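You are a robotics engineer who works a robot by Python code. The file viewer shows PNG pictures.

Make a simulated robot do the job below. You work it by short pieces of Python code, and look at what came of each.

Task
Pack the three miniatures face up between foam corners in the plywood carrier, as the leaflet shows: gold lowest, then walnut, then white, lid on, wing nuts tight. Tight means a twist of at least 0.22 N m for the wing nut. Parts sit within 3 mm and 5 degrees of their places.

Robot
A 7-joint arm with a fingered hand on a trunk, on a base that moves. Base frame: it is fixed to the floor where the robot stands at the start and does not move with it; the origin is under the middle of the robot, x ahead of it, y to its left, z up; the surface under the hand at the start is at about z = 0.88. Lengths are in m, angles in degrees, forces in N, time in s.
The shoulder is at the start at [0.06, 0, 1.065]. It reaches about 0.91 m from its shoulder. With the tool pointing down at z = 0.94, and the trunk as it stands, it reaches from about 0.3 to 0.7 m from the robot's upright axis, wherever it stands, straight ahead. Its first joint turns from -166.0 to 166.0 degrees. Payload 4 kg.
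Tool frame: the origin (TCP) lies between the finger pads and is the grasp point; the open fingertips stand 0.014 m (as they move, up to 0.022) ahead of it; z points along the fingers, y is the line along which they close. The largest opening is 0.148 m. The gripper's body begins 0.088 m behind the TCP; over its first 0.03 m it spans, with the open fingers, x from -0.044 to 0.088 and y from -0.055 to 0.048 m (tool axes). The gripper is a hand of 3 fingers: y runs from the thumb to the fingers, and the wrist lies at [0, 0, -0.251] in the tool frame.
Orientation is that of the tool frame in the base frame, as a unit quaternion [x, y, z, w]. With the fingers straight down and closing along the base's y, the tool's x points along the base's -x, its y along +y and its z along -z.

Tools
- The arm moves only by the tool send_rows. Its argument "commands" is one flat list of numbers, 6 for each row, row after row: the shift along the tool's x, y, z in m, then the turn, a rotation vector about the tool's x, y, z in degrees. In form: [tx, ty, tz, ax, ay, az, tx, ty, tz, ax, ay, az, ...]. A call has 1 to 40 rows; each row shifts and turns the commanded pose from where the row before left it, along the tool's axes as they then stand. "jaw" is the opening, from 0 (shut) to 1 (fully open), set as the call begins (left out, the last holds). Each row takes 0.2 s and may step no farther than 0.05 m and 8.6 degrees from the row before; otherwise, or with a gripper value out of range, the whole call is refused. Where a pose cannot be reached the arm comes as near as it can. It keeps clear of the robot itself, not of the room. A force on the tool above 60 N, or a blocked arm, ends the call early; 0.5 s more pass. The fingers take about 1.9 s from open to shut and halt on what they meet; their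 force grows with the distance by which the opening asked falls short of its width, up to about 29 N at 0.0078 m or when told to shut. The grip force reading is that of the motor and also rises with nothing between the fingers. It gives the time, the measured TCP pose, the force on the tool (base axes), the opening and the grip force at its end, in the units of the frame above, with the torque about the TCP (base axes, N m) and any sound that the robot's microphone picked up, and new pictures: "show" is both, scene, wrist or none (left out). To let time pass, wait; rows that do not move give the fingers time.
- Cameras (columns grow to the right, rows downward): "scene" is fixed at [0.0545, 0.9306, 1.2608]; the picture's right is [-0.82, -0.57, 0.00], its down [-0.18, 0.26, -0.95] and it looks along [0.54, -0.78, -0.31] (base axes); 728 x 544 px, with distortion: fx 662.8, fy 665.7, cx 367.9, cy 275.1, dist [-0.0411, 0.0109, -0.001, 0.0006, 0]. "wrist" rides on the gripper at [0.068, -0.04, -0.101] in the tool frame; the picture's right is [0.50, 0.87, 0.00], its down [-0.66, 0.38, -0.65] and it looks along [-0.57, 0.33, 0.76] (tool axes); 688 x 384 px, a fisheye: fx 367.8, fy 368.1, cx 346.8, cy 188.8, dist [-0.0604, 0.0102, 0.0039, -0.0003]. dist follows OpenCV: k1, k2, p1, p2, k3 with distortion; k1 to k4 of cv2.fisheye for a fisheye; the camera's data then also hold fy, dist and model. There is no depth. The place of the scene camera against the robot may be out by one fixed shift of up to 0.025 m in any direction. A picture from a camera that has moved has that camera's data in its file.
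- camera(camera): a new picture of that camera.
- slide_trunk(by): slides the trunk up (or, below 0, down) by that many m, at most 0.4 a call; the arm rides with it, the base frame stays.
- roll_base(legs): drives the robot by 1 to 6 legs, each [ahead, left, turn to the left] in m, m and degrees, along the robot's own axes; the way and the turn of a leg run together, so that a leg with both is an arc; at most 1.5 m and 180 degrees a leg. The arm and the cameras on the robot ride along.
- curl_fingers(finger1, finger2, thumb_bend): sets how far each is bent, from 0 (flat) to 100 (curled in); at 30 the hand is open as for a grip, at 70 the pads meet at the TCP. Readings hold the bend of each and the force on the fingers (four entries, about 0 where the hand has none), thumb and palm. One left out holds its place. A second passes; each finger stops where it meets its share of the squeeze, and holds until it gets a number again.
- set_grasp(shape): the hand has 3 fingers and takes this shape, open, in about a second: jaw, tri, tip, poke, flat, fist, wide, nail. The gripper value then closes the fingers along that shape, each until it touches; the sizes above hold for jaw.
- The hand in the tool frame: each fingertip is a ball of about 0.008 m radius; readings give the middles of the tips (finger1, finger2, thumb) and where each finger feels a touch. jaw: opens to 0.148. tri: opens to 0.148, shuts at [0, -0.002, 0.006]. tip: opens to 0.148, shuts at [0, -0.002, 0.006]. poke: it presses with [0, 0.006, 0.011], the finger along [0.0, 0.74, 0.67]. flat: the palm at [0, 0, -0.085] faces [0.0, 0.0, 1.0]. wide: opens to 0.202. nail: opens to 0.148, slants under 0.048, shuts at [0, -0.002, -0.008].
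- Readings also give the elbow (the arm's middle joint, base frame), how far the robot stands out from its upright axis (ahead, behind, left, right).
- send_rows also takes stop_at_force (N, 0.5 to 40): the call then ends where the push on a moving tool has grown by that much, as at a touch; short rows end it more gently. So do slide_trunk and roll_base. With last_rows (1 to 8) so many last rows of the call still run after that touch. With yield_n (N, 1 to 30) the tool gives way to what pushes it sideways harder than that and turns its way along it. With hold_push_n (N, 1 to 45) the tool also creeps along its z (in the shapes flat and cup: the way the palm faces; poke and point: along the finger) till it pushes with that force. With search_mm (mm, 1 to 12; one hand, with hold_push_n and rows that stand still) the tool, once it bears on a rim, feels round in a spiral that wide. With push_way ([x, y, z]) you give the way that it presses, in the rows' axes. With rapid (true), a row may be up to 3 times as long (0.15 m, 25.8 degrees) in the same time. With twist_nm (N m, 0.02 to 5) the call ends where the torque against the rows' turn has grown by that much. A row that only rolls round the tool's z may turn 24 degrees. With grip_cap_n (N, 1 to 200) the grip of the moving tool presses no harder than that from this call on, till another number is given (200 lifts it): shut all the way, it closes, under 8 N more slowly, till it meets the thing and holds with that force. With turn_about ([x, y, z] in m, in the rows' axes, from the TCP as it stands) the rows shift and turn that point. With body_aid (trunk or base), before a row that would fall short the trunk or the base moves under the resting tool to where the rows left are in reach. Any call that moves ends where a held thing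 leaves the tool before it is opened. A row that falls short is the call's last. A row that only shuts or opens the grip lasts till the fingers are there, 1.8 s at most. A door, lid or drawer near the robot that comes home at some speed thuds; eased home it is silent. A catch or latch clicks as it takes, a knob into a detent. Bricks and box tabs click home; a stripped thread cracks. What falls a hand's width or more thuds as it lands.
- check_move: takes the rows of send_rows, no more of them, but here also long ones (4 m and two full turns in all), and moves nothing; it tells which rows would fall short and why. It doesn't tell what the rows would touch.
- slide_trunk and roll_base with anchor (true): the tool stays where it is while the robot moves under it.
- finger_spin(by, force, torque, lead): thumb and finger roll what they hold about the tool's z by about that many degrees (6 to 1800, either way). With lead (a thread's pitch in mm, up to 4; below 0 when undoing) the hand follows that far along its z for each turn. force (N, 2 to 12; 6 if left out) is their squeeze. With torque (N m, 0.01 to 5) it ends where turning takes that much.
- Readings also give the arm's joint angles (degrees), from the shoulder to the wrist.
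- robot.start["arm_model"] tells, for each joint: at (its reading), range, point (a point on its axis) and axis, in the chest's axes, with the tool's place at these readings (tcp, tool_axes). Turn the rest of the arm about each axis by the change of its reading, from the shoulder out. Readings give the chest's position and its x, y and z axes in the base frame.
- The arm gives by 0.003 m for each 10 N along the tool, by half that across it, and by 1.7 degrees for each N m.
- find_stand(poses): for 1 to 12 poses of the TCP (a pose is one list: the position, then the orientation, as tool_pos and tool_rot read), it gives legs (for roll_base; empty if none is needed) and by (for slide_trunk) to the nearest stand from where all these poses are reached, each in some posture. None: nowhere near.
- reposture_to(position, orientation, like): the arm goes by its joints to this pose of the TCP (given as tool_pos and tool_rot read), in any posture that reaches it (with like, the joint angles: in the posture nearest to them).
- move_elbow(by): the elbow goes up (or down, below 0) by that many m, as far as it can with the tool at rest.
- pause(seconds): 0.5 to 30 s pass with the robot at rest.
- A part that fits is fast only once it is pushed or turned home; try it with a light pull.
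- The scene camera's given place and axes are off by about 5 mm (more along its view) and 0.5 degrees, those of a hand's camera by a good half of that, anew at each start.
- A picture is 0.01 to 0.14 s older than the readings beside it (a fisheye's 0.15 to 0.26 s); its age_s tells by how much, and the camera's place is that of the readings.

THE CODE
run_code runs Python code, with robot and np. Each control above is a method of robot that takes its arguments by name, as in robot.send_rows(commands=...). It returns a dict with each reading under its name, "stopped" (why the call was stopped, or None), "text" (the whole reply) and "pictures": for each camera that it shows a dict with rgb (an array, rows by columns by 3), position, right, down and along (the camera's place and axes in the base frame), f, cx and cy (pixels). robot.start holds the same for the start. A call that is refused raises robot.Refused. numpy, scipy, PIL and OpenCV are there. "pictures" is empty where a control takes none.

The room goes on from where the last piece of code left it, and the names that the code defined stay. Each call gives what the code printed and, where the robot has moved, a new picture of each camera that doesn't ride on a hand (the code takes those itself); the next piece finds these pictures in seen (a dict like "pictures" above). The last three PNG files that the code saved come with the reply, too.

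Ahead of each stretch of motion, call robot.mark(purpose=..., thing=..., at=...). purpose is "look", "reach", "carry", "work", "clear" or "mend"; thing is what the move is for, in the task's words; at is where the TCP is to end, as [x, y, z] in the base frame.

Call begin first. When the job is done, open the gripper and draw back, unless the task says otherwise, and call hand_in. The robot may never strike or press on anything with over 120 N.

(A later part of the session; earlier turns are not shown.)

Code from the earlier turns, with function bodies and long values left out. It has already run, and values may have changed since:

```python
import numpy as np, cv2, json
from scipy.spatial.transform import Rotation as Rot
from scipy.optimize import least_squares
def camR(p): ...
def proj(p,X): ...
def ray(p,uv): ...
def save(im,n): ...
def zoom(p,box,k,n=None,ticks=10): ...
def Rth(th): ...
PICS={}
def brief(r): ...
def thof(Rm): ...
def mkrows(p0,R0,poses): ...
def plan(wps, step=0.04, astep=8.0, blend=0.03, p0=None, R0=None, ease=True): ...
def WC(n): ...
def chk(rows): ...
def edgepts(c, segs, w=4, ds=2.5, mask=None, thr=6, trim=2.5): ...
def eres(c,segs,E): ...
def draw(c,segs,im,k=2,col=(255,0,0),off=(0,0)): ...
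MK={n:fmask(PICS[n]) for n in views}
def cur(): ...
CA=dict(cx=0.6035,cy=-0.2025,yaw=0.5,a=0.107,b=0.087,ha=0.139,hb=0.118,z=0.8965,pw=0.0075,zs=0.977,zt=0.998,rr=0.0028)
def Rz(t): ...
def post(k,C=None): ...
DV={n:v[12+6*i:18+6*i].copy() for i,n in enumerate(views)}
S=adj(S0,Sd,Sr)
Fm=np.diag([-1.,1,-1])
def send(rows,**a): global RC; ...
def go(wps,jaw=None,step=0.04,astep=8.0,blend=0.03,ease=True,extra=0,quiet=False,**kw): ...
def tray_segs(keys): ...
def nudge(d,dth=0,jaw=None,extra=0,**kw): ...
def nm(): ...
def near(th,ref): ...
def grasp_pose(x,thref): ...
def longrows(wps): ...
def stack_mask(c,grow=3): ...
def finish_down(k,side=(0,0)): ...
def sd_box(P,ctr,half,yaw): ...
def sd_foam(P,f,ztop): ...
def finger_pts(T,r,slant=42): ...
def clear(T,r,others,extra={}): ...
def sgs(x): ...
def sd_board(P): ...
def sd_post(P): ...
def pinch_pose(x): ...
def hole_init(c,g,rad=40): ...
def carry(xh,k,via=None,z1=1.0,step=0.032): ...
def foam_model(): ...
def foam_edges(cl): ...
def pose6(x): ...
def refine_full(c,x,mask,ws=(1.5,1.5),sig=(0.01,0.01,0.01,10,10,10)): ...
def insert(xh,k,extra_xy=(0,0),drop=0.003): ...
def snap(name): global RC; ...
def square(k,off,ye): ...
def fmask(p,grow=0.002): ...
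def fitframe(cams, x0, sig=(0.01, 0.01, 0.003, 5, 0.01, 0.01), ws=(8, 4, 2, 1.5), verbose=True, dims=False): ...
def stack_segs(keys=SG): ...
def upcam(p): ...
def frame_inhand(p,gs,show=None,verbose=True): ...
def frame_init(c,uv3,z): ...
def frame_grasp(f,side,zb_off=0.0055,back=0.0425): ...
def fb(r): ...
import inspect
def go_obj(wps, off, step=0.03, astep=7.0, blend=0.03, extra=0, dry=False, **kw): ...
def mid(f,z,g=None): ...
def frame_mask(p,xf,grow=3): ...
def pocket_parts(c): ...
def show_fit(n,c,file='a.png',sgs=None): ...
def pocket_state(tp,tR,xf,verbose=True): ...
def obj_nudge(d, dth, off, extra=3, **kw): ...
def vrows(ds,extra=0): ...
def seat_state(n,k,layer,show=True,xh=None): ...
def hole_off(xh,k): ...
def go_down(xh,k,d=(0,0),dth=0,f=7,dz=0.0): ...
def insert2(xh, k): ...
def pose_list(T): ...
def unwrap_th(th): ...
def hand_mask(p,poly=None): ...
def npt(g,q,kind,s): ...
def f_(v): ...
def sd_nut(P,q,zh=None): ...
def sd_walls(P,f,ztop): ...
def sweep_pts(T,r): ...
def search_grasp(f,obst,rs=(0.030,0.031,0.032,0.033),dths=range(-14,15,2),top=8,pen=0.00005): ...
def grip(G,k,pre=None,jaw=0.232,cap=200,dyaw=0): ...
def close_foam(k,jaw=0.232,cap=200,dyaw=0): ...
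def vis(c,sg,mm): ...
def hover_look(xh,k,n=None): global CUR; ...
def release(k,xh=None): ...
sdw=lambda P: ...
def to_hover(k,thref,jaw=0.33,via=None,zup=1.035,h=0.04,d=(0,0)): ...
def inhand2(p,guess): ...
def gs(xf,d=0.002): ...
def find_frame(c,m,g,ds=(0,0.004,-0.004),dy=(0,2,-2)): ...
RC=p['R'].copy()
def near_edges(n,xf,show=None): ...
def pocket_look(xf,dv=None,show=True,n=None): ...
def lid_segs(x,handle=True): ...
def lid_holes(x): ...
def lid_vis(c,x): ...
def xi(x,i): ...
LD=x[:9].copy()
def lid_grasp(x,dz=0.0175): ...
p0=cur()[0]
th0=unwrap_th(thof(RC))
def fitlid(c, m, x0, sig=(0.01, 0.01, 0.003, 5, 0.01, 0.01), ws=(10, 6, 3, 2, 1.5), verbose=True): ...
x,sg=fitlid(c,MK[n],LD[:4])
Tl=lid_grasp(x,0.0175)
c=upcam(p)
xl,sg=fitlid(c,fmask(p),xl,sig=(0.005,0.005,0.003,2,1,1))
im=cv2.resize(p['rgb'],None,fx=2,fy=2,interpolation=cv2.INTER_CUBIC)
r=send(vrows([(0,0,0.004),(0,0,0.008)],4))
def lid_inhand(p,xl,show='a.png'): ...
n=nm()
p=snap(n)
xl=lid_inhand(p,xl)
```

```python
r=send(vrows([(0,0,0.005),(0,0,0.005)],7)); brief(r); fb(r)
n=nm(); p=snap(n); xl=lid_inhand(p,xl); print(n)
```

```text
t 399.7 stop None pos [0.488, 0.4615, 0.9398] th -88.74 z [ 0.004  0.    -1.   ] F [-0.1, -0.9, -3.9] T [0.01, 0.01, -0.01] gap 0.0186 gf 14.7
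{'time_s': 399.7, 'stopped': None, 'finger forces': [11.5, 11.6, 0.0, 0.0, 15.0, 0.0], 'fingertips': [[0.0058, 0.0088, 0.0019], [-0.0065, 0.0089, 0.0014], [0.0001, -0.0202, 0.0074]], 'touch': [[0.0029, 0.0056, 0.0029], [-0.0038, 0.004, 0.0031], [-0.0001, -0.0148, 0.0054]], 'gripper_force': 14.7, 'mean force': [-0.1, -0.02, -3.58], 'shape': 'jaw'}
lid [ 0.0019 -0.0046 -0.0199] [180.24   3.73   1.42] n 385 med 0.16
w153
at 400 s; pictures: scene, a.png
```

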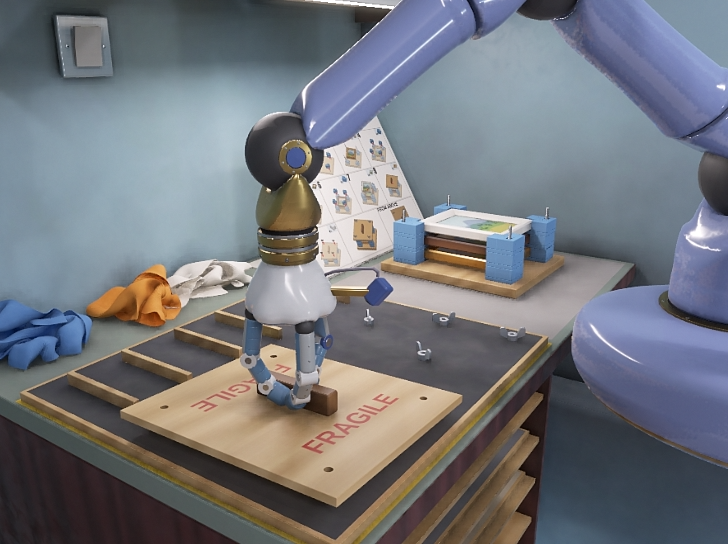

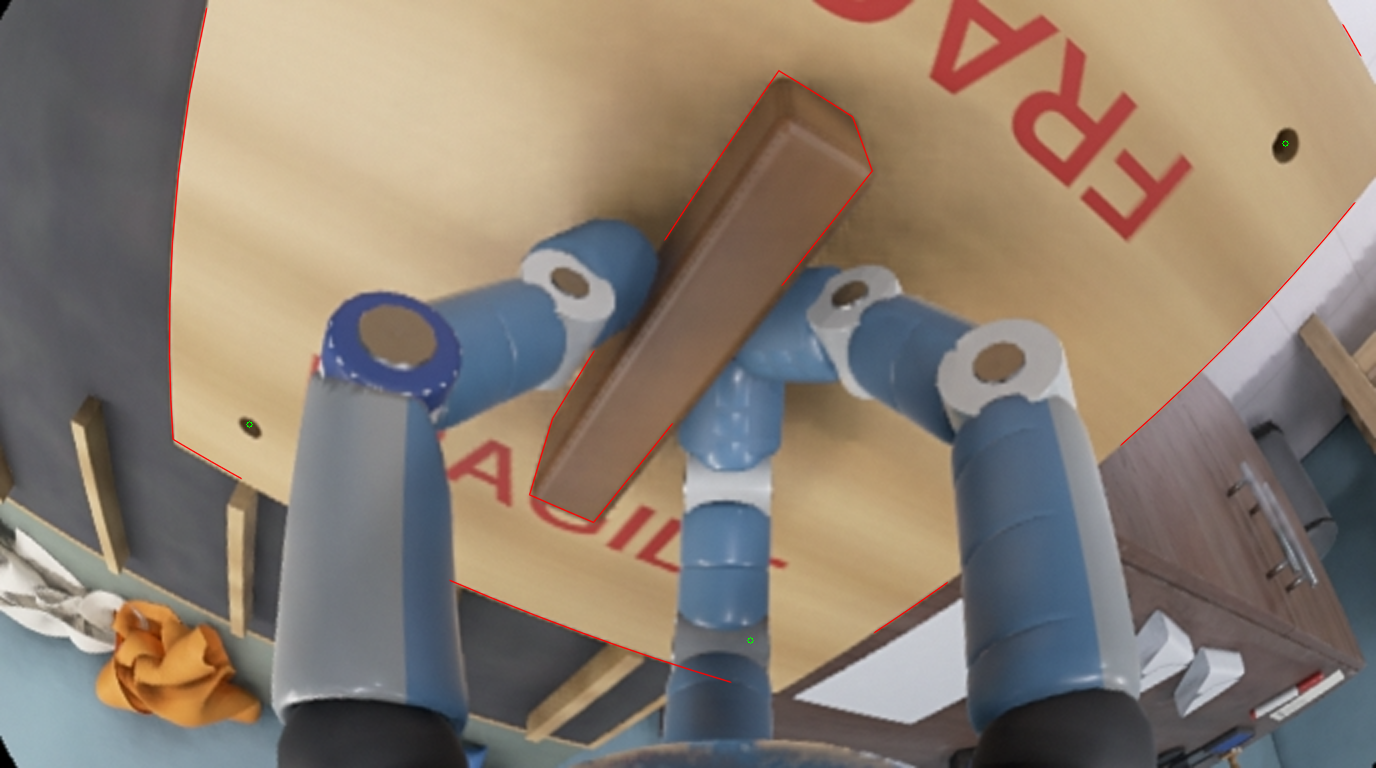

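```python
def lid_now(xl,tp=None,tR=None):
    tp=cur()[0] if tp is None else tp; tR=RC if tR is None else tR
    return tp+tR@Fm@xl[:3], tR@Fm@pose6(xl)
def go_lid(wps,xl,step=0.03,blend=0.03,extra=3,nlev=5,dry=False,**kw):
    o,Rl=lid_now(xl); yaw0=np.degrees(np.arctan2(Rl[1,0],Rl[0,0]))-180; yaw0=near(yaw0,0)
    tilt=Rot.from_matrix(Rl@Rz(yaw0+180).T).as_rotvec()
    _,_,ps=plan([(w[0],w[1],w[2],w[3]-90) for w in wps],step,8,blend,p0=o,R0=Rth(yaw0-90)); poses=[]
    for i,(q,Q) in enumerate(ps):
        Rl=Rot.from_rotvec(tilt*max(0,1-(i+1)/min(nlev,len(ps)))).as_matrix()@Rz(thof(Q)+90+180); Rt=Rl@pose6(xl).T@Fm; poses.append((q-Rt@Fm@xl[:3],Rt))
    rows=mkrows(cur()[0],RC,poses)+[0.0]*6*extra; ok,t=chk(rows)
    if dry or not ok: print(len(rows)//6,t); print(np.array(rows).reshape(-1,6).round(3)[:8]); return
    r=send(rows,**kw); brief(r); return r
o,Rl=lid_now(xl); print(Fm,o,Rl.round(3))
def midl(f,z): return (o[0]+f*(CA['cx']-o[0]),o[1]+f*(CA['cy']-o[1]),z,1.4+f*(CA['yaw']-1.4))
W=[midl(0,0.955),midl(0.5,1.04),midl(0.93,1.04),midl(1,1.024)]
go_lid(W,xl,dry=True)
```

```text
[[-1.  0.  0.]
 [ 0.  1.  0.]
 [ 0.  0. -1.]] [0.49045957 0.45671423 0.92019758] [[-0.999  0.026  0.024]
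 [-0.027 -0.998 -0.064]
 [ 0.022 -0.064  0.998]]
28 every row is in reach
fingertips at the last pose, as now bent (base frame): [[0.597, -0.191, 1.04], [0.609, -0.191, 1.04], [0.603, -0.22, 1.037]]
[[ 0.     0.    -0.018  0.737 -0.251  0.077]
 [-0.003 -0.018 -0.021  0.738 -0.25   0.122]
 [-0.004 -0.028 -0.007  0.736 -0.254  0.076]
 [-0.004 -0.028 -0.006  0.736 -0.255  0.073]
 [-0.004 -0.029 -0.006  0.735 -0.256  0.073]
 [-0.005 -0.029 -0.005  0.002  0.005  0.082]
 [-0.005 -0.029 -0.005  0.002  0.005  0.082]
 [-0.005 -0.029 -0.005  0.002  0.005  0.082]]
at 400 s; pictures: scene
```

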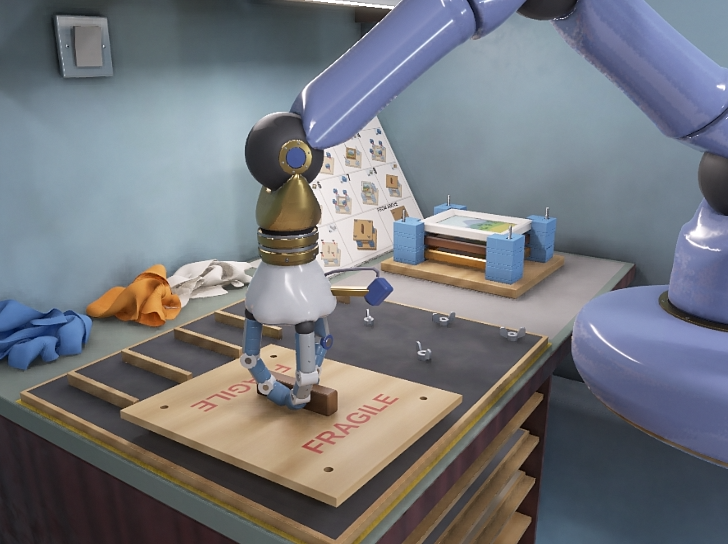

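```python
r=go_lid(W,xl); fb(r)
n=nm(); p=snap(n); xl=lid_inhand(p,xl); print(n); o,Rl=lid_now(xl,*cur()); print(o.round(4),Rl.round(4))
def scene_avg(k=6):
    sc=dict(S); sc['rgb']=np.mean([robot.camera(camera='scene')['pictures']['scene']['rgb'].astype(np.float32) for i in range(k)],0).round().astype(np.uint8); return sc
sc=scene_avg(); zoom(sc,(375,170,570,305),7,'b.png')
```

```text
t 405.4 stop None pos [0.6051, -0.2001, 1.0416] th -90.61 z [ 0.0177 -0.0681 -0.9975] F [0.6, 0.0, -4.0] T [0.01, 0.02, -0.01] gap 0.0191 gf 15.6
{'time_s': 405.4, 'stopped': None, 'finger forces': [12.1, 12.3, 0.0, 0.0, 14.8, 0.0], 'fingertips': [[0.0058, 0.0088, 0.0019], [-0.0065, 0.0089, 0.0014], [-0.0002, -0.019, 0.0066]], 'touch': [[0.0036, 0.0057, 0.0039], [-0.0042, 0.0064, 0.0038], [-0.0003, -0.0144, 0.0063]], 'gripper_force': 15.6, 'mean force': [0.07, -0.46, -4.13], 'shape': 'jaw'}
lid [ 0.0019 -0.0039 -0.0203] [179.47   5.     3.19] n 351 med 0.17
w154
[ 0.6081 -0.2066  1.0217] [[-0.9991 -0.0208  0.0373]
 [ 0.02   -0.9996 -0.0208]
 [ 0.0377 -0.02    0.9991]]
at 405 s; pictures: scene, a.png, b.png
```

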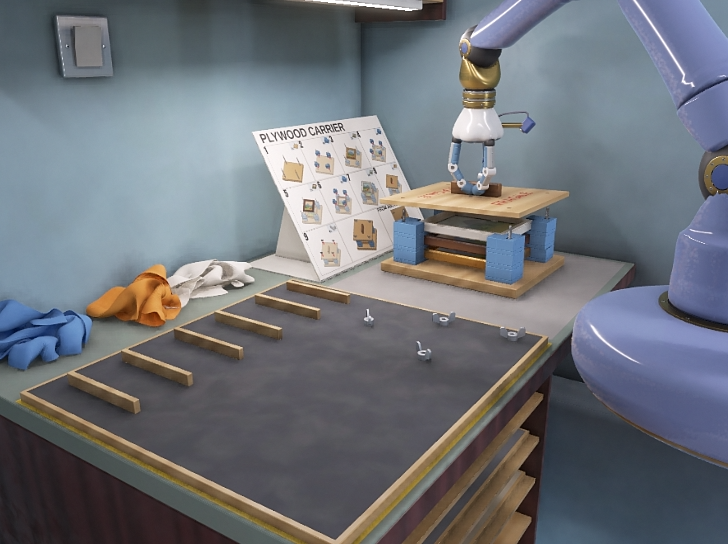

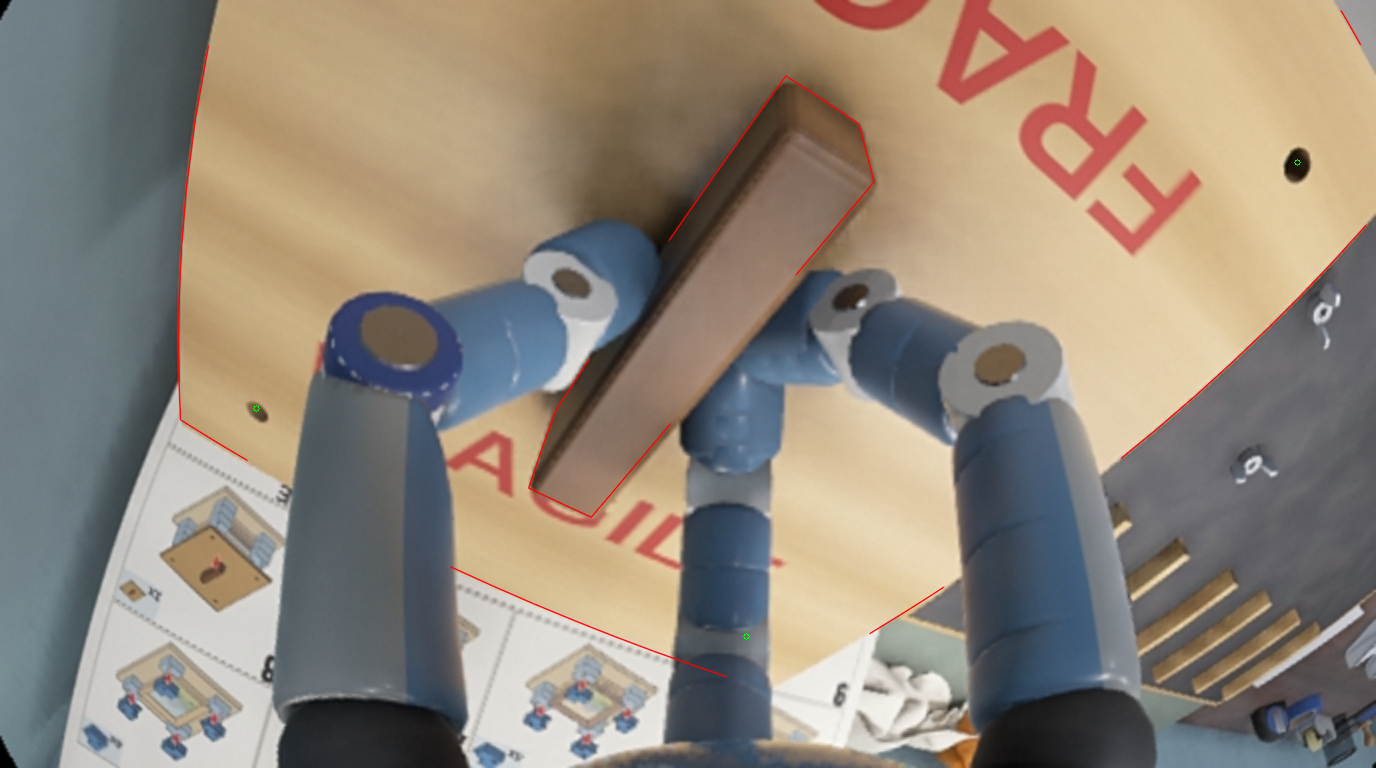

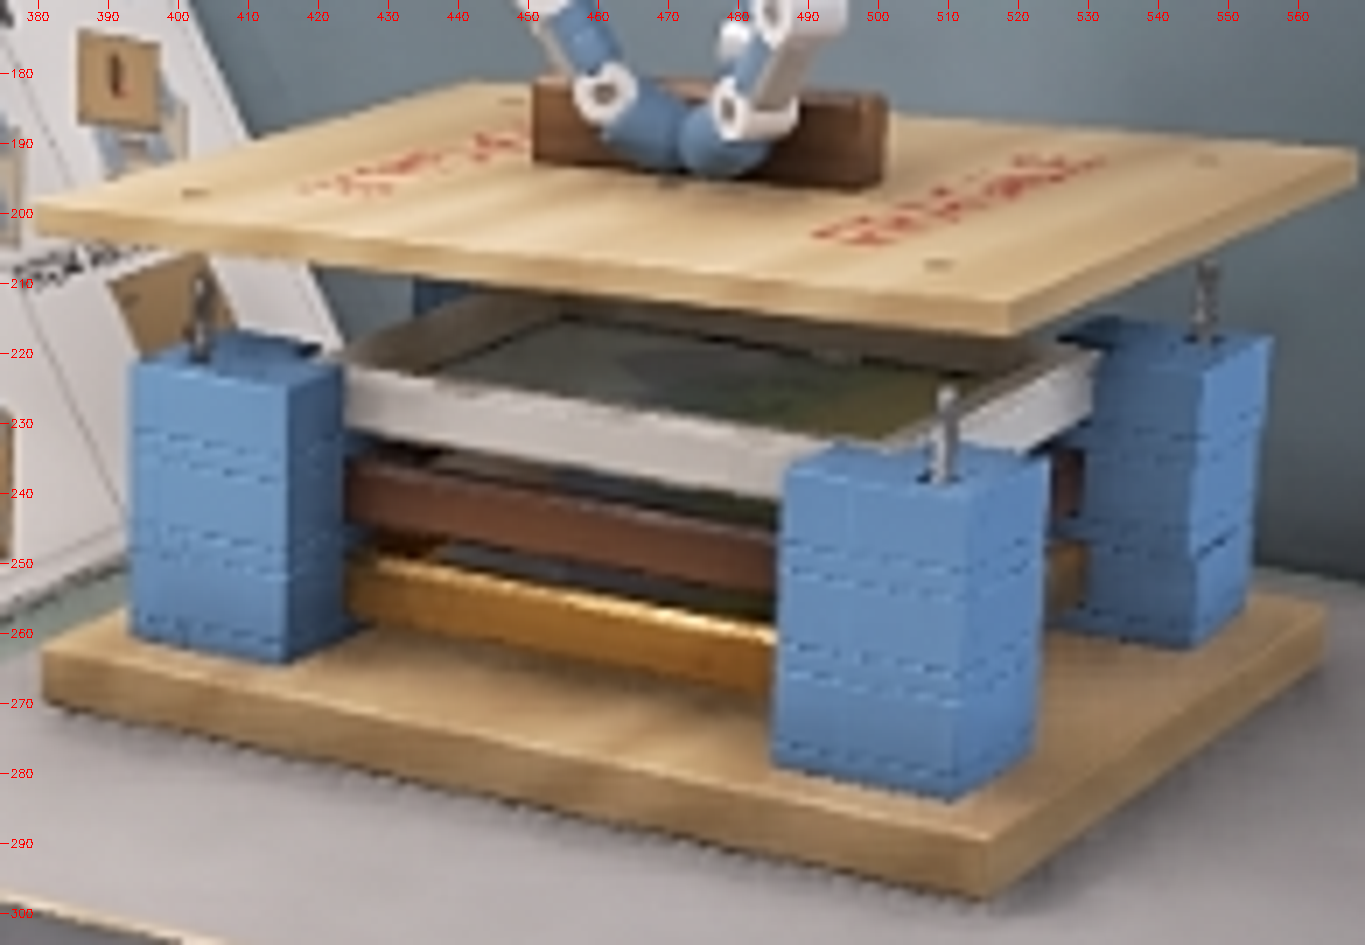

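```python
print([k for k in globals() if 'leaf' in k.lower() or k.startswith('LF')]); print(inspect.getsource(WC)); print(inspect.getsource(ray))
def plane_axes(pl):
    x0,yaw,sl=pl; u=Rz(yaw)@np.array([0,-1.,0]); v=Rz(yaw)@np.array([np.sin(np.radians(sl)),0,np.cos(np.radians(sl))]); return np.array([x0,-0.175,1.0]),u,v
def plane_pts(pl,uv): o,u,v=plane_axes(pl); return o+uv[...,:1]*u+uv[...,1:]*v
RES=0.0008; UU,VV=np.meshgrid(np.arange(-0.23,0.23,RES),np.arange(0.18,-0.16,-RES)); UV=np.stack([UU,VV],-1)
def lortho(c,pl,m=None):
    X=plane_pts(pl,UV).reshape(-1,3); u=proj(c,X).reshape(UV.shape).astype(np.float32); ok=((X-c['position'])@camR(c)[2]>0.03).reshape(UU.shape)
    im=cv2.remap(c['rgb'],u[...,0],u[...,1],cv2.INTER_CUBIC); mm=np.ones(c['rgb'].shape[:2],np.uint8); mm[:2]=0; mm[-2:]=0; mm[:,:2]=0; mm[:,-2:]=0
    if m is not None: mm[m>0]=0
    ok&=cv2.remap(mm,u[...,0],u[...,1],cv2.INTER_NEAREST)>0; im[~ok]=0; return im,ok
PL=np.array([0.870,0,29.3])
names=['w75','w106','w109','w115','w69','w146','w148','w57',n]
t=[lortho(WC(k),PL,fmask(PICS[k],grow=0.004))[0] for k in names]; save(np.vstack([np.hstack(t[i:i+3]) for i in(0,3,6)]),'a.png'); print([k in DV for k in names])
```

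```text
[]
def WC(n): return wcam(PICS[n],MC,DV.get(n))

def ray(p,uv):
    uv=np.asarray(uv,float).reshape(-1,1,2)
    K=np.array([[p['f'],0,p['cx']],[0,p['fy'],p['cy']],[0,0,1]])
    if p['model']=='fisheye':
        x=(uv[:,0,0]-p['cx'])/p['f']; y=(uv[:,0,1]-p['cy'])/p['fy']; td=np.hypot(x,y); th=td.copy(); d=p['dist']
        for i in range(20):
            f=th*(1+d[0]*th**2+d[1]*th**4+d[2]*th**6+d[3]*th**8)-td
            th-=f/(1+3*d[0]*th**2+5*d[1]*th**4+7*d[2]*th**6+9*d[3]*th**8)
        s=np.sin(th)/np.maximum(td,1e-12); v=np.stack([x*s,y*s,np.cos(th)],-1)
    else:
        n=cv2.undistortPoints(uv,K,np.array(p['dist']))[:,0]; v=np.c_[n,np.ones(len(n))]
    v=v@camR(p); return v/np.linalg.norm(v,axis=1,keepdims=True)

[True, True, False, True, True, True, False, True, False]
at 405 s; pictures: a.png
```

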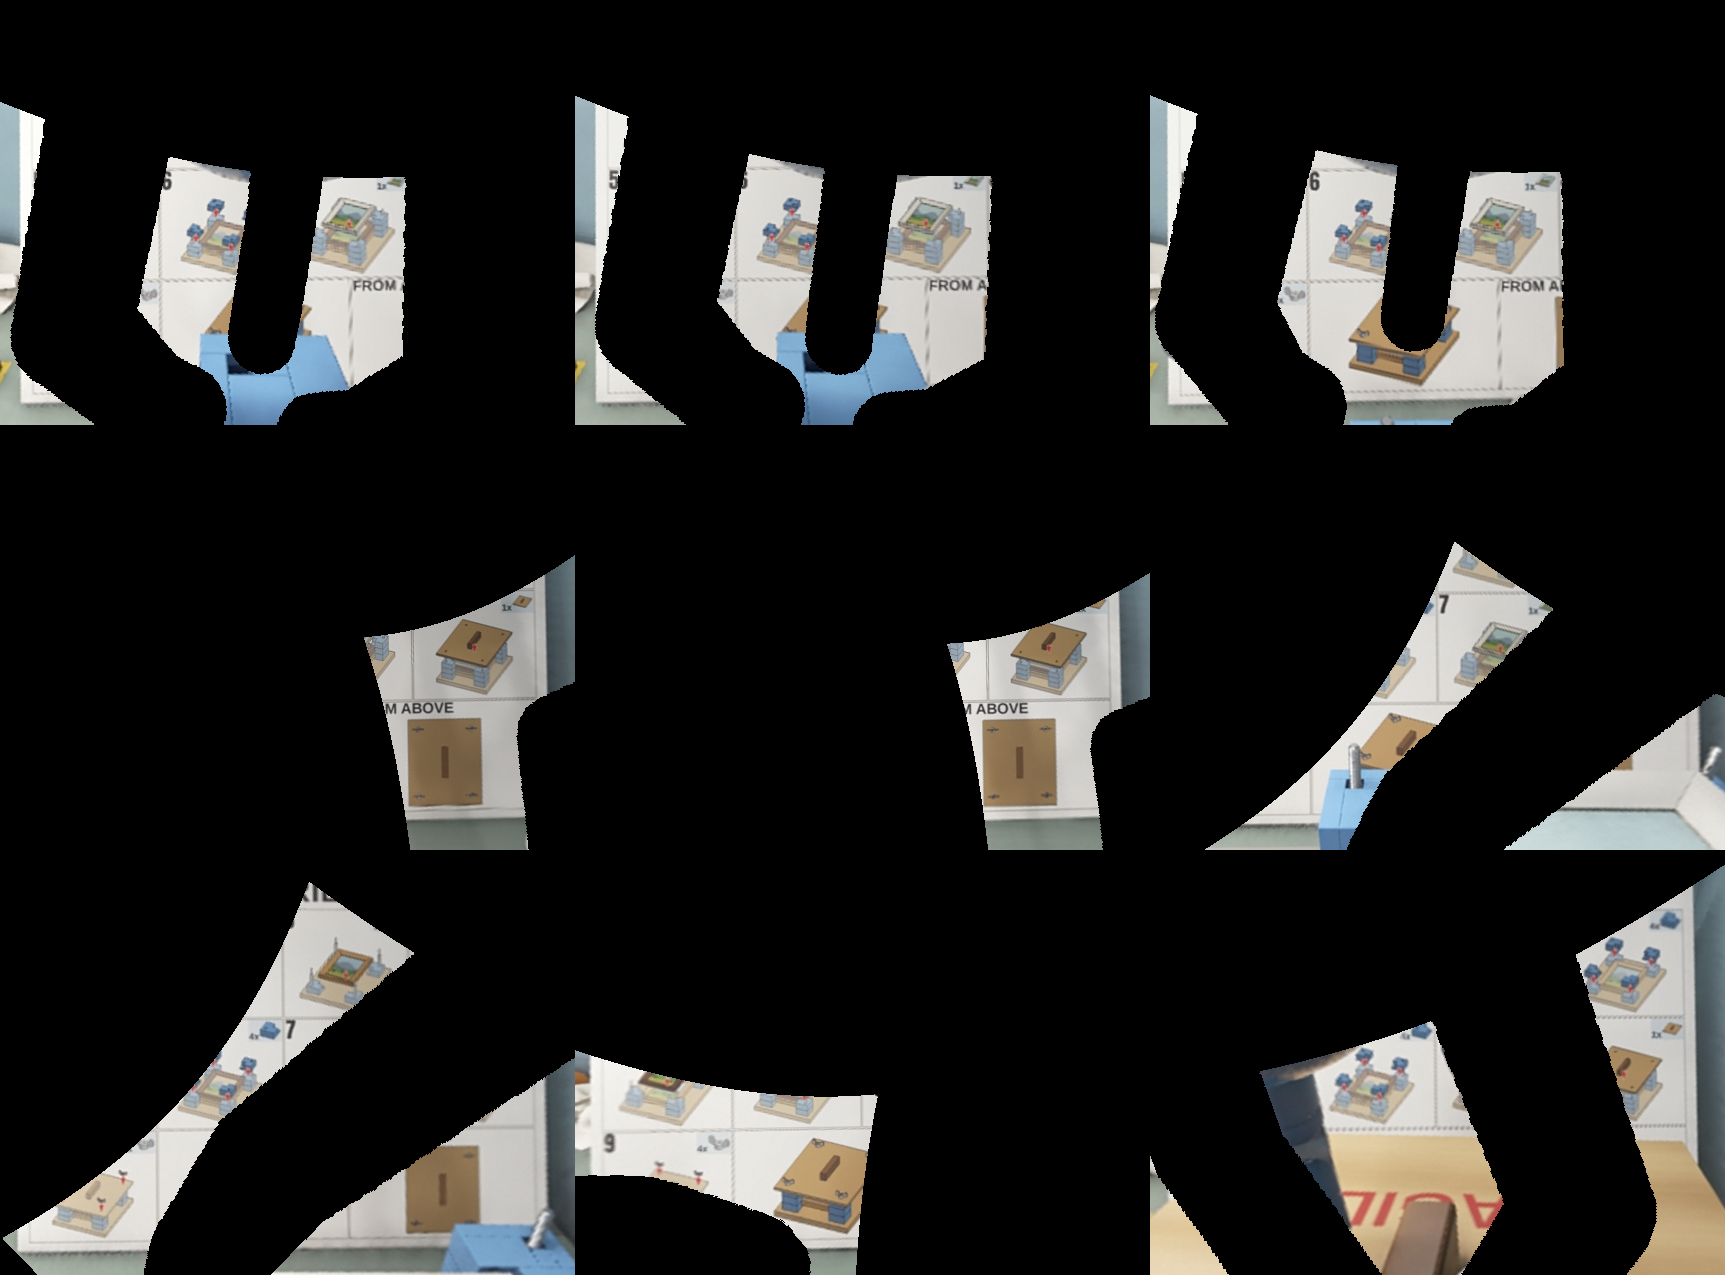

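```python
def lid_mask(p,xl,grow=3):
    c=upcam(p); P=lid_segs(np.r_[0,0,0,0,LD[4:9]])[:4]; X=np.concatenate([np.linspace(a,b,40) for a,b in P])@pose6(xl).T+xl[:3]; X=X[(X-c['position'])@camR(c)[2]>0.005]
    m=np.zeros((384,688),np.uint8); u=proj(c,X); cv2.fillPoly(m,[cv2.convexHull(u.round().astype(np.int32))],1); return cv2.dilate(m,np.ones((2*grow+1,2*grow+1),np.uint8))
def lid_handmask(p):
    m=np.zeros((384,688),np.uint8)
    for poly in([(660,250),(610,215),(520,245),(500,285),(330,290),(300,380),(270,700),(272,768),(472,768),(468,700),(445,430),(560,385),(650,310)],[(678,380),(680,640),(660,740),(480,768),(900,768),(776,738),(776,470),(790,380)],[(810,265),(890,265),(975,315),(1065,325),(1075,420),(1145,690),(1160,768),(965,768),(965,700),(948,445),(850,395),(780,380)]):
        cv2.fillPoly(m,[(np.array(poly)/2).round().astype(np.int32)],1)
    return cv2.dilate(m,np.ones((5,5),np.uint8))
def gray(im): g=cv2.cvtColor(im,cv2.COLOR_RGB2GRAY).astype(np.float32); return cv2.GaussianBlur(g,(0,0),1.2)
def match(gm,g,ok,pts,hw=13,sr=9):
    out={}
    for j,(x,y) in enumerate(pts):
        a=hw+sr
        if y-a<0 or x-a<0 or y+a>=g.shape[0] or x+a>=g.shape[1]: continue
        R_=cv2.matchTemplate(g[y-a:y+a+1,x-a:x+a+1],gm[y-hw:y+hw+1,x-hw:x+hw+1],cv2.TM_CCOEFF_NORMED); iy,ix=np.unravel_index(R_.argmax(),R_.shape)
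        if R_.max()<0.9 or min(ix,iy)<1 or max(ix,iy)>2*sr-1: continue
        X,Y=x+ix-sr,y+iy-sr
        if not ok[Y-hw:Y+hw+1,X-hw:X+hw+1].all(): continue
        q=R_[iy-1:iy+2,ix-1:ix+2]; gx=np.array([q[1,2]-q[1,0],q[2,1]-q[0,1]])/2; H=np.array([[q[1,2]+q[1,0]-2*q[1,1],(q[2,2]+q[0,0]-q[0,2]-q[2,0])/4],[0,q[2,1]+q[0,1]-2*q[1,1]]]); H[1,0]=H[0,1]
        if np.linalg.eigvalsh(-H).min()<0.008: continue
        d=-np.linalg.solve(H,gx)
        if np.abs(d).max()<1: out[j]=np.array([X+d[0],Y+d[1]])
    return out
def o2uv(q): q=np.asarray(q,float); return np.stack([-0.23+q[...,0]*RES,0.18-q[...,1]*RES],-1)
NLID=n; mcur=lid_handmask(p)|lid_mask(p,xl)
refs=[k for k in DV if k.startswith('w') and k not in('w61','w66','w68','w70','w83','w108','w116','w107') and PICS[k]['p'][1]<-0.05]
def build(PL):
    im,ok=lortho(WC(NLID),PL,mcur); gm=gray(im); oke=cv2.erode(ok.astype(np.uint8),np.ones((29,29),np.uint8))
    pts=cv2.goodFeaturesToTrack(gm,80,0.03,8,mask=oke,blockSize=9)[:,0].round().astype(int); obs=[]
    for k in refs:
        c=WC(k); i2,ok2=lortho(c,PL,fmask(PICS[k],grow=0.001)); mt=match(gm,gray(i2),ok2,pts)
        if len(mt)>=3: obs+=[(k,j,proj(c,plane_pts(PL,o2uv(q))[None])[0],q-pts[j]) for j,q in mt.items()]
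    return im,pts,obs
im,pts,obs=build(PL); print(len(pts),len(obs))
for k in refs:
    d=np.array([o_[3] for o_ in obs if o_[0]==k])
    if len(d): print(k,PICS[k]['p'].round(2),len(d),(np.median(d,0)*RES*1e3).round(2),(d.std(0)*RES*1e3).round(2))
for q in pts: cv2.circle(im,tuple(int(v) for v in q),2,(255,0,0),-1)
save(cv2.resize(im,None,fx=2,fy=2),'a.png')
```

```text
Traceback (most recent call last):
  File "code186", line 27, in <module>
    refs=[k for k in DV if k.startswith('w') and k not in('w61','w66','w68','w70','w83','w108','w116','w107') and PICS[k]['p'][1]<-0.05]
                                                                                                                  ~~~~~~~^^^^^
KeyError: 'p'
at 405 s; pictures: none, as the robot has not moved
```

```python
refs=[k for k in DV if k.startswith('w') and k not in('w61','w66','w68','w70','w83','w108','w116','w107') and 'p' in PICS[k] and 'tips' in PICS[k] and PICS[k]['p'][1]<-0.05]
def build(PL):
    im,ok=lortho(WC(NLID),PL,mcur); gm=gray(im); oke=cv2.erode(ok.astype(np.uint8),np.ones((29,29),np.uint8))
    pts=cv2.goodFeaturesToTrack(gm,80,0.03,8,mask=oke,blockSize=9)[:,0].round().astype(int); obs=[]
    for k in refs:
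        c=WC(k); i2,ok2=lortho(c,PL,fmask(PICS[k],grow=0.001)); mt=match(gm,gray(i2),ok2,pts)
        if len(mt)>=3: obs+=[(k,j,proj(c,plane_pts(PL,o2uv(q))[None])[0],q-pts[j]) for j,q in mt.items()]
    return im,pts,obs
im,pts,obs=build(PL); print(len(pts),len(obs))
for k in refs:
    d=np.array([o_[3] for o_ in obs if o_[0]==k])
    if len(d): print(k,PICS[k]['p'].round(2),len(d),(np.median(d,0)*RES*1e3).round(2),(d.std(0)*RES*1e3).round(2))
for q in pts: cv2.circle(im,tuple(int(v) for v in q),2,(255,0,0),-1)
save(cv2.resize(im,None,fx=2,fy=2),'a.png')
```

```text
62 202
w7 [ 0.55 -0.11  1.08] 24 [0.27 0.7 ] [0.61 0.14]
w8 [ 0.66 -0.12  1.07] 11 [0.49 0.02] [0.24 0.05]
w9 [ 0.71 -0.12  1.04] 10 [0.77 0.37] [0.44 0.08]
w11 [ 0.71 -0.12  0.92] 3 [ 0.1  -0.86] [0.02 0.05]
w12 [ 0.71 -0.12  0.92] 3 [1.46 0.22] [0.   0.02]
w13 [ 0.71 -0.12  0.92] 3 [1.46 0.14] [0.   0.02]
w14 [ 0.71 -0.12  0.92] 3 [ 1.11 -0.2 ] [0.01 0.02]
w17 [ 0.7  -0.29  1.03] 9 [-0.71 -1.06] [0.12 0.2 ]
w35 [ 0.51 -0.12  1.03] 6 [1.66 0.85] [0.38 0.1 ]
w36 [ 0.5  -0.12  0.92] 3 [ 1.38 -0.88] [0.07 0.36]
w57 [ 0.64 -0.2   1.03] 4 [-2.07  0.79] [0.84 0.19]
w65 [ 0.71 -0.29  1.03] 9 [ 0.51 -1.22] [0.1  0.17]
w67 [ 0.71 -0.29  1.02] 8 [ 0.19 -1.  ] [0.07 0.13]
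w69 [ 0.71 -0.29  1.02] 8 [-0.05 -0.76] [0.13 0.15]
w74 [ 0.71 -0.12  1.04] 10 [1.11 0.39] [0.07 0.05]
w75 [ 0.71 -0.12  1.03] 8 [1.14 0.47] [0.07 0.08]
w76 [ 0.71 -0.12  1.  ] 9 [1.02 1.03] [0.11 0.05]
w77 [ 0.71 -0.12  0.95] 3 [ 1.28 -0.66] [0.   0.03]
w78 [ 0.71 -0.12  0.95] 3 [ 0.89 -0.32] [0.01 0.04]
w81 [ 0.5  -0.12  1.04] 7 [0.66 0.76] [0.3  0.15]
w82 [ 0.5  -0.12  1.03] 5 [1.67 0.38] [0.29 0.2 ]
w84 [ 0.5  -0.12  0.95] 3 [ 1.51 -1.33] [0.01 0.03]
w99 [ 0.5  -0.12  1.03] 6 [1.24 0.59] [0.3  0.05]
w100 [ 0.5  -0.12  0.97] 3 [ 2.02 -1.65] [0.   0.03]
w101 [ 0.5  -0.12  0.97] 3 [ 2.05 -1.66] [0.   0.03]
w105 [ 0.71 -0.12  1.04] 9 [ 2.2  -0.18] [0.07 0.08]
w106 [ 0.71 -0.12  1.03] 8 [ 1.92 -0.09] [0.06 0.09]
w114 [ 0.71 -0.29  1.03] 12 [ 0.56 -1.58] [0.27 0.23]
w115 [ 0.71 -0.29  1.02] 9 [ 0.41 -1.23] [0.06 0.19]
at 405 s; pictures: a.png
```

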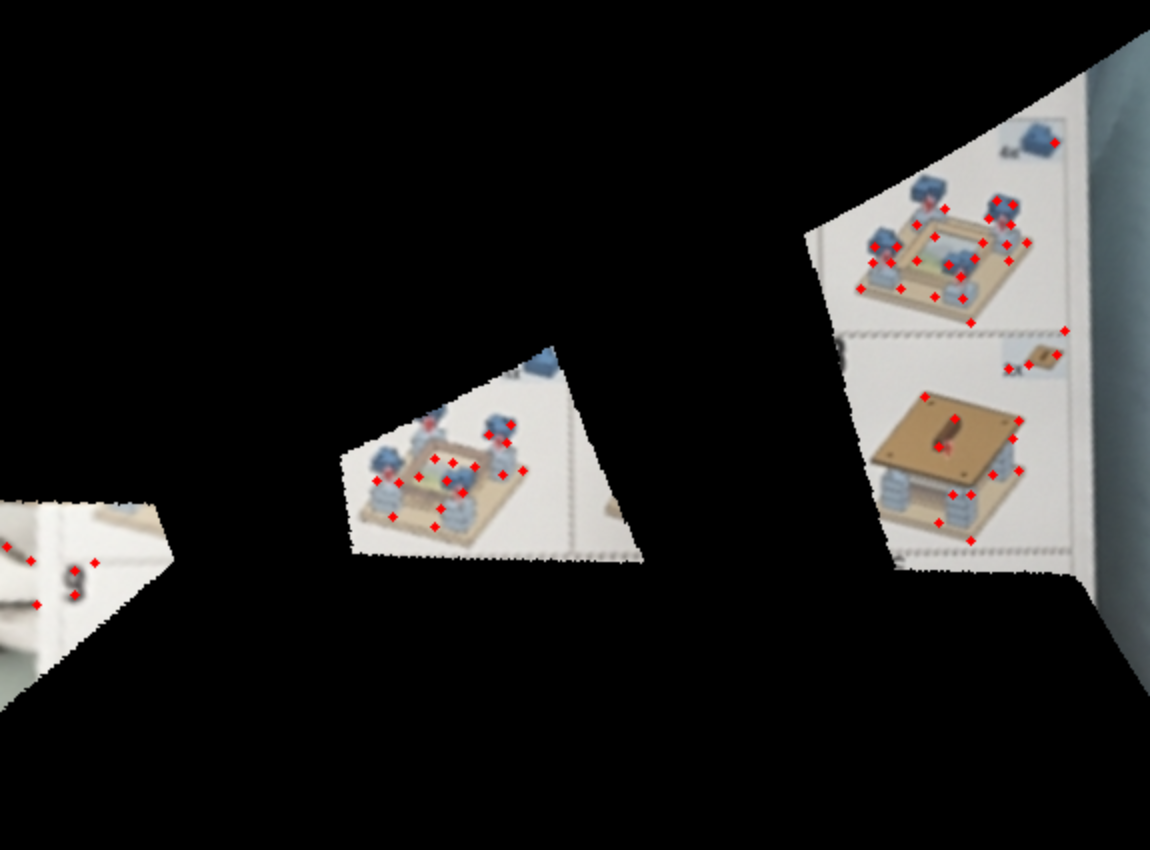

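```python
import inspect
p=snap('w155')
xl2=lid_inhand(p,xl,show='a.png')
print(xl2)
o,Rl=lid_now(xl2,p['tcp'] if 'tcp' in p else None,p['R']); print(o,Rl[:,2],np.degrees(np.arctan2(Rl[1,0],Rl[0,0]))-180)
print(p.keys())
Sv=scene_avg()
print(type(Sv), Sv.keys() if hasattr(Sv,'keys') else Sv.shape)
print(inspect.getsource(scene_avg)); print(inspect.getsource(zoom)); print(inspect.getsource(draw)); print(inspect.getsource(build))
```

```text
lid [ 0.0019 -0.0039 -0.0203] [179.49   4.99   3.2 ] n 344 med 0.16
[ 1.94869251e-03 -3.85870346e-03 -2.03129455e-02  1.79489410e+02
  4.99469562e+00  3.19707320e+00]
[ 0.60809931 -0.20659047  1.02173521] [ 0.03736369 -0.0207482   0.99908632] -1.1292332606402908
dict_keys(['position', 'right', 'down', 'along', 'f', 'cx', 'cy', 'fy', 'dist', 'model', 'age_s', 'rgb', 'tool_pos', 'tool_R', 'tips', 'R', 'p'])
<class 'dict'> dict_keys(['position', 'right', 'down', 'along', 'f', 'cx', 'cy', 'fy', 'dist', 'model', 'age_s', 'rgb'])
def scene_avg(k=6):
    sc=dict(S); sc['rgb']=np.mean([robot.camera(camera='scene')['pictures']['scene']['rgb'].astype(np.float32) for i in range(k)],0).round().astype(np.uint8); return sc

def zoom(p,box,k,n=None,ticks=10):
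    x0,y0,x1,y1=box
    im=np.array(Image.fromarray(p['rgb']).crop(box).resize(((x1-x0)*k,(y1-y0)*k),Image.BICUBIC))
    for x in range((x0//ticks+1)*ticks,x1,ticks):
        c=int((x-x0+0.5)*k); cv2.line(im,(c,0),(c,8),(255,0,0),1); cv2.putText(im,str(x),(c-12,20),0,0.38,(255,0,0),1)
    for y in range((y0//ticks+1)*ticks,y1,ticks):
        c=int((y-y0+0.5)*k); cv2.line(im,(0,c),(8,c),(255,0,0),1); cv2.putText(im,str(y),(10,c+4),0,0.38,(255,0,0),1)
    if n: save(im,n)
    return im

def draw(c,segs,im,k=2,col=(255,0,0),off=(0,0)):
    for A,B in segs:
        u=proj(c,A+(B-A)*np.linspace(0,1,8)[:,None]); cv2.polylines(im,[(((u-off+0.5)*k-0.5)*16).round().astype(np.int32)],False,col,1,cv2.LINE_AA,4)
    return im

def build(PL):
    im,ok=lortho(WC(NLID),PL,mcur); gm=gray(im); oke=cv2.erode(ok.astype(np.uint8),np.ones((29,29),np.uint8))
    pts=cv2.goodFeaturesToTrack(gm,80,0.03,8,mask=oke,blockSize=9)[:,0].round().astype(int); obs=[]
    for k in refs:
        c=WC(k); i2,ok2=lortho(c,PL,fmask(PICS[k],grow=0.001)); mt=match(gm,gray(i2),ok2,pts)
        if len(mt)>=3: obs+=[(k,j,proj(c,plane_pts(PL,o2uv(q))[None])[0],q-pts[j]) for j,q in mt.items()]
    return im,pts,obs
at 405 s; pictures: a.png
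```

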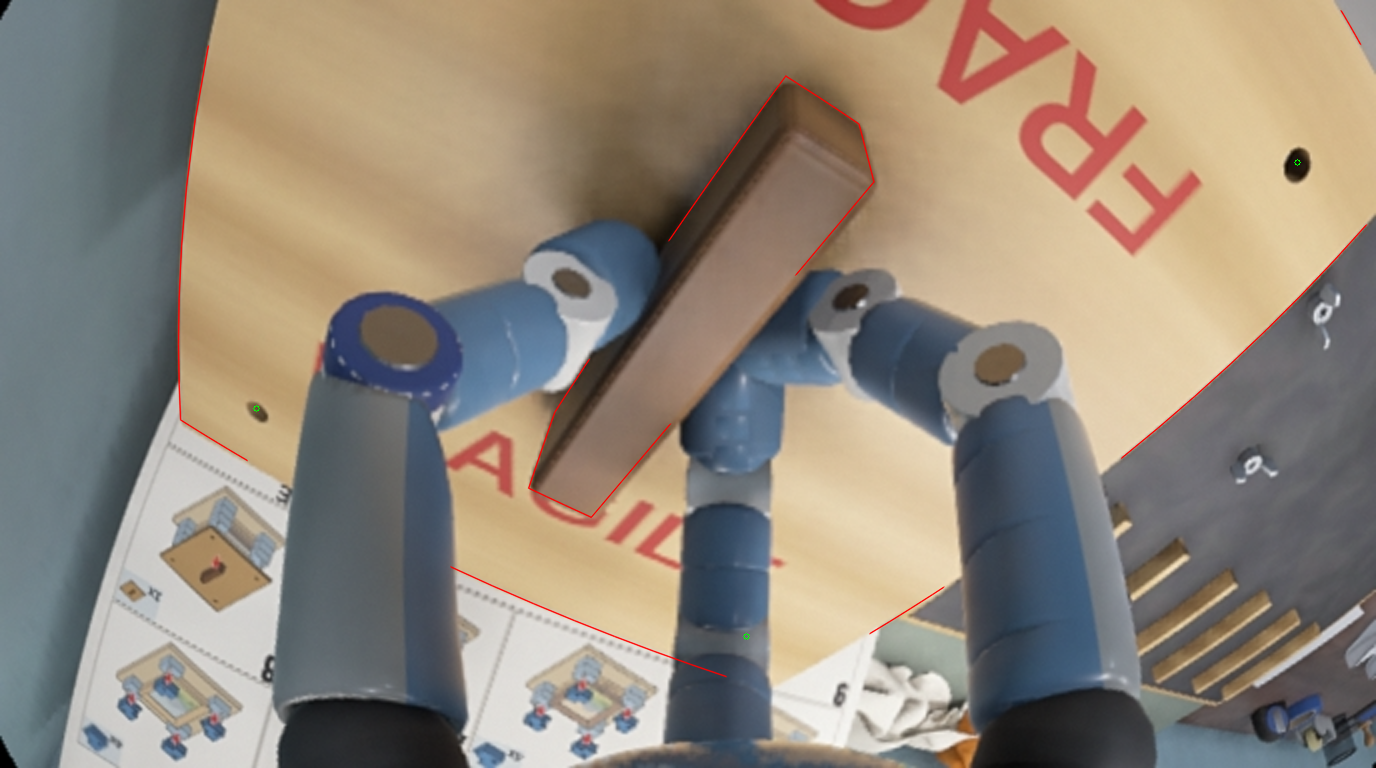

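```python
c=Sv
lp=lambda o,Rl: (lid_segs(np.r_[0,0,0,0,LD[4:9]])@Rl.T+o)
u=proj(c,np.array([[0.604,-0.205,0.95]])); print(u)
x0,y0=int(u[0,0])-100,int(u[0,1])-80
k=6
im=zoom(c,(x0,y0,x0+210,y0+150),k)
im2=im.copy()
draw(c,lp(o,Rl),im2,k=k,off=np.array([x0,y0]))
for kk in ['FL','FR','NL','NR']:
    P=post(kk); P=np.array(P[:2]); draw(c,[(np.r_[P,0.9738],np.r_[P,0.9955])],im2,k=k,off=np.array([x0,y0]),col=(0,255,0))
save(im,'a.png'); save(im2,'b.png')
print(len(pts),len(obs),refs)
```

```text
[[474.76887518 231.3317761 ]]
62 202 ['w7', 'w8', 'w9', 'w11', 'w12', 'w13', 'w14', 'w17', 'w18', 'w19', 'w20', 'w21', 'w30', 'w31', 'w32', 'w35', 'w36', 'w37', 'w52', 'w53', 'w54', 'w55', 'w56', 'w57', 'w60', 'w62', 'w65', 'w67', 'w69', 'w71', 'w74', 'w75', 'w76', 'w77', 'w78', 'w81', 'w82', 'w84', 'w90', 'w91', 'w92', 'w93', 'w99', 'w100', 'w101', 'w105', 'w106', 'w114', 'w115', 'w122', 'w123', 'w125', 'w126', 'w127', 'w144', 'w145', 'w146', 'w147']
at 405 s; pictures: a.png, b.png
```

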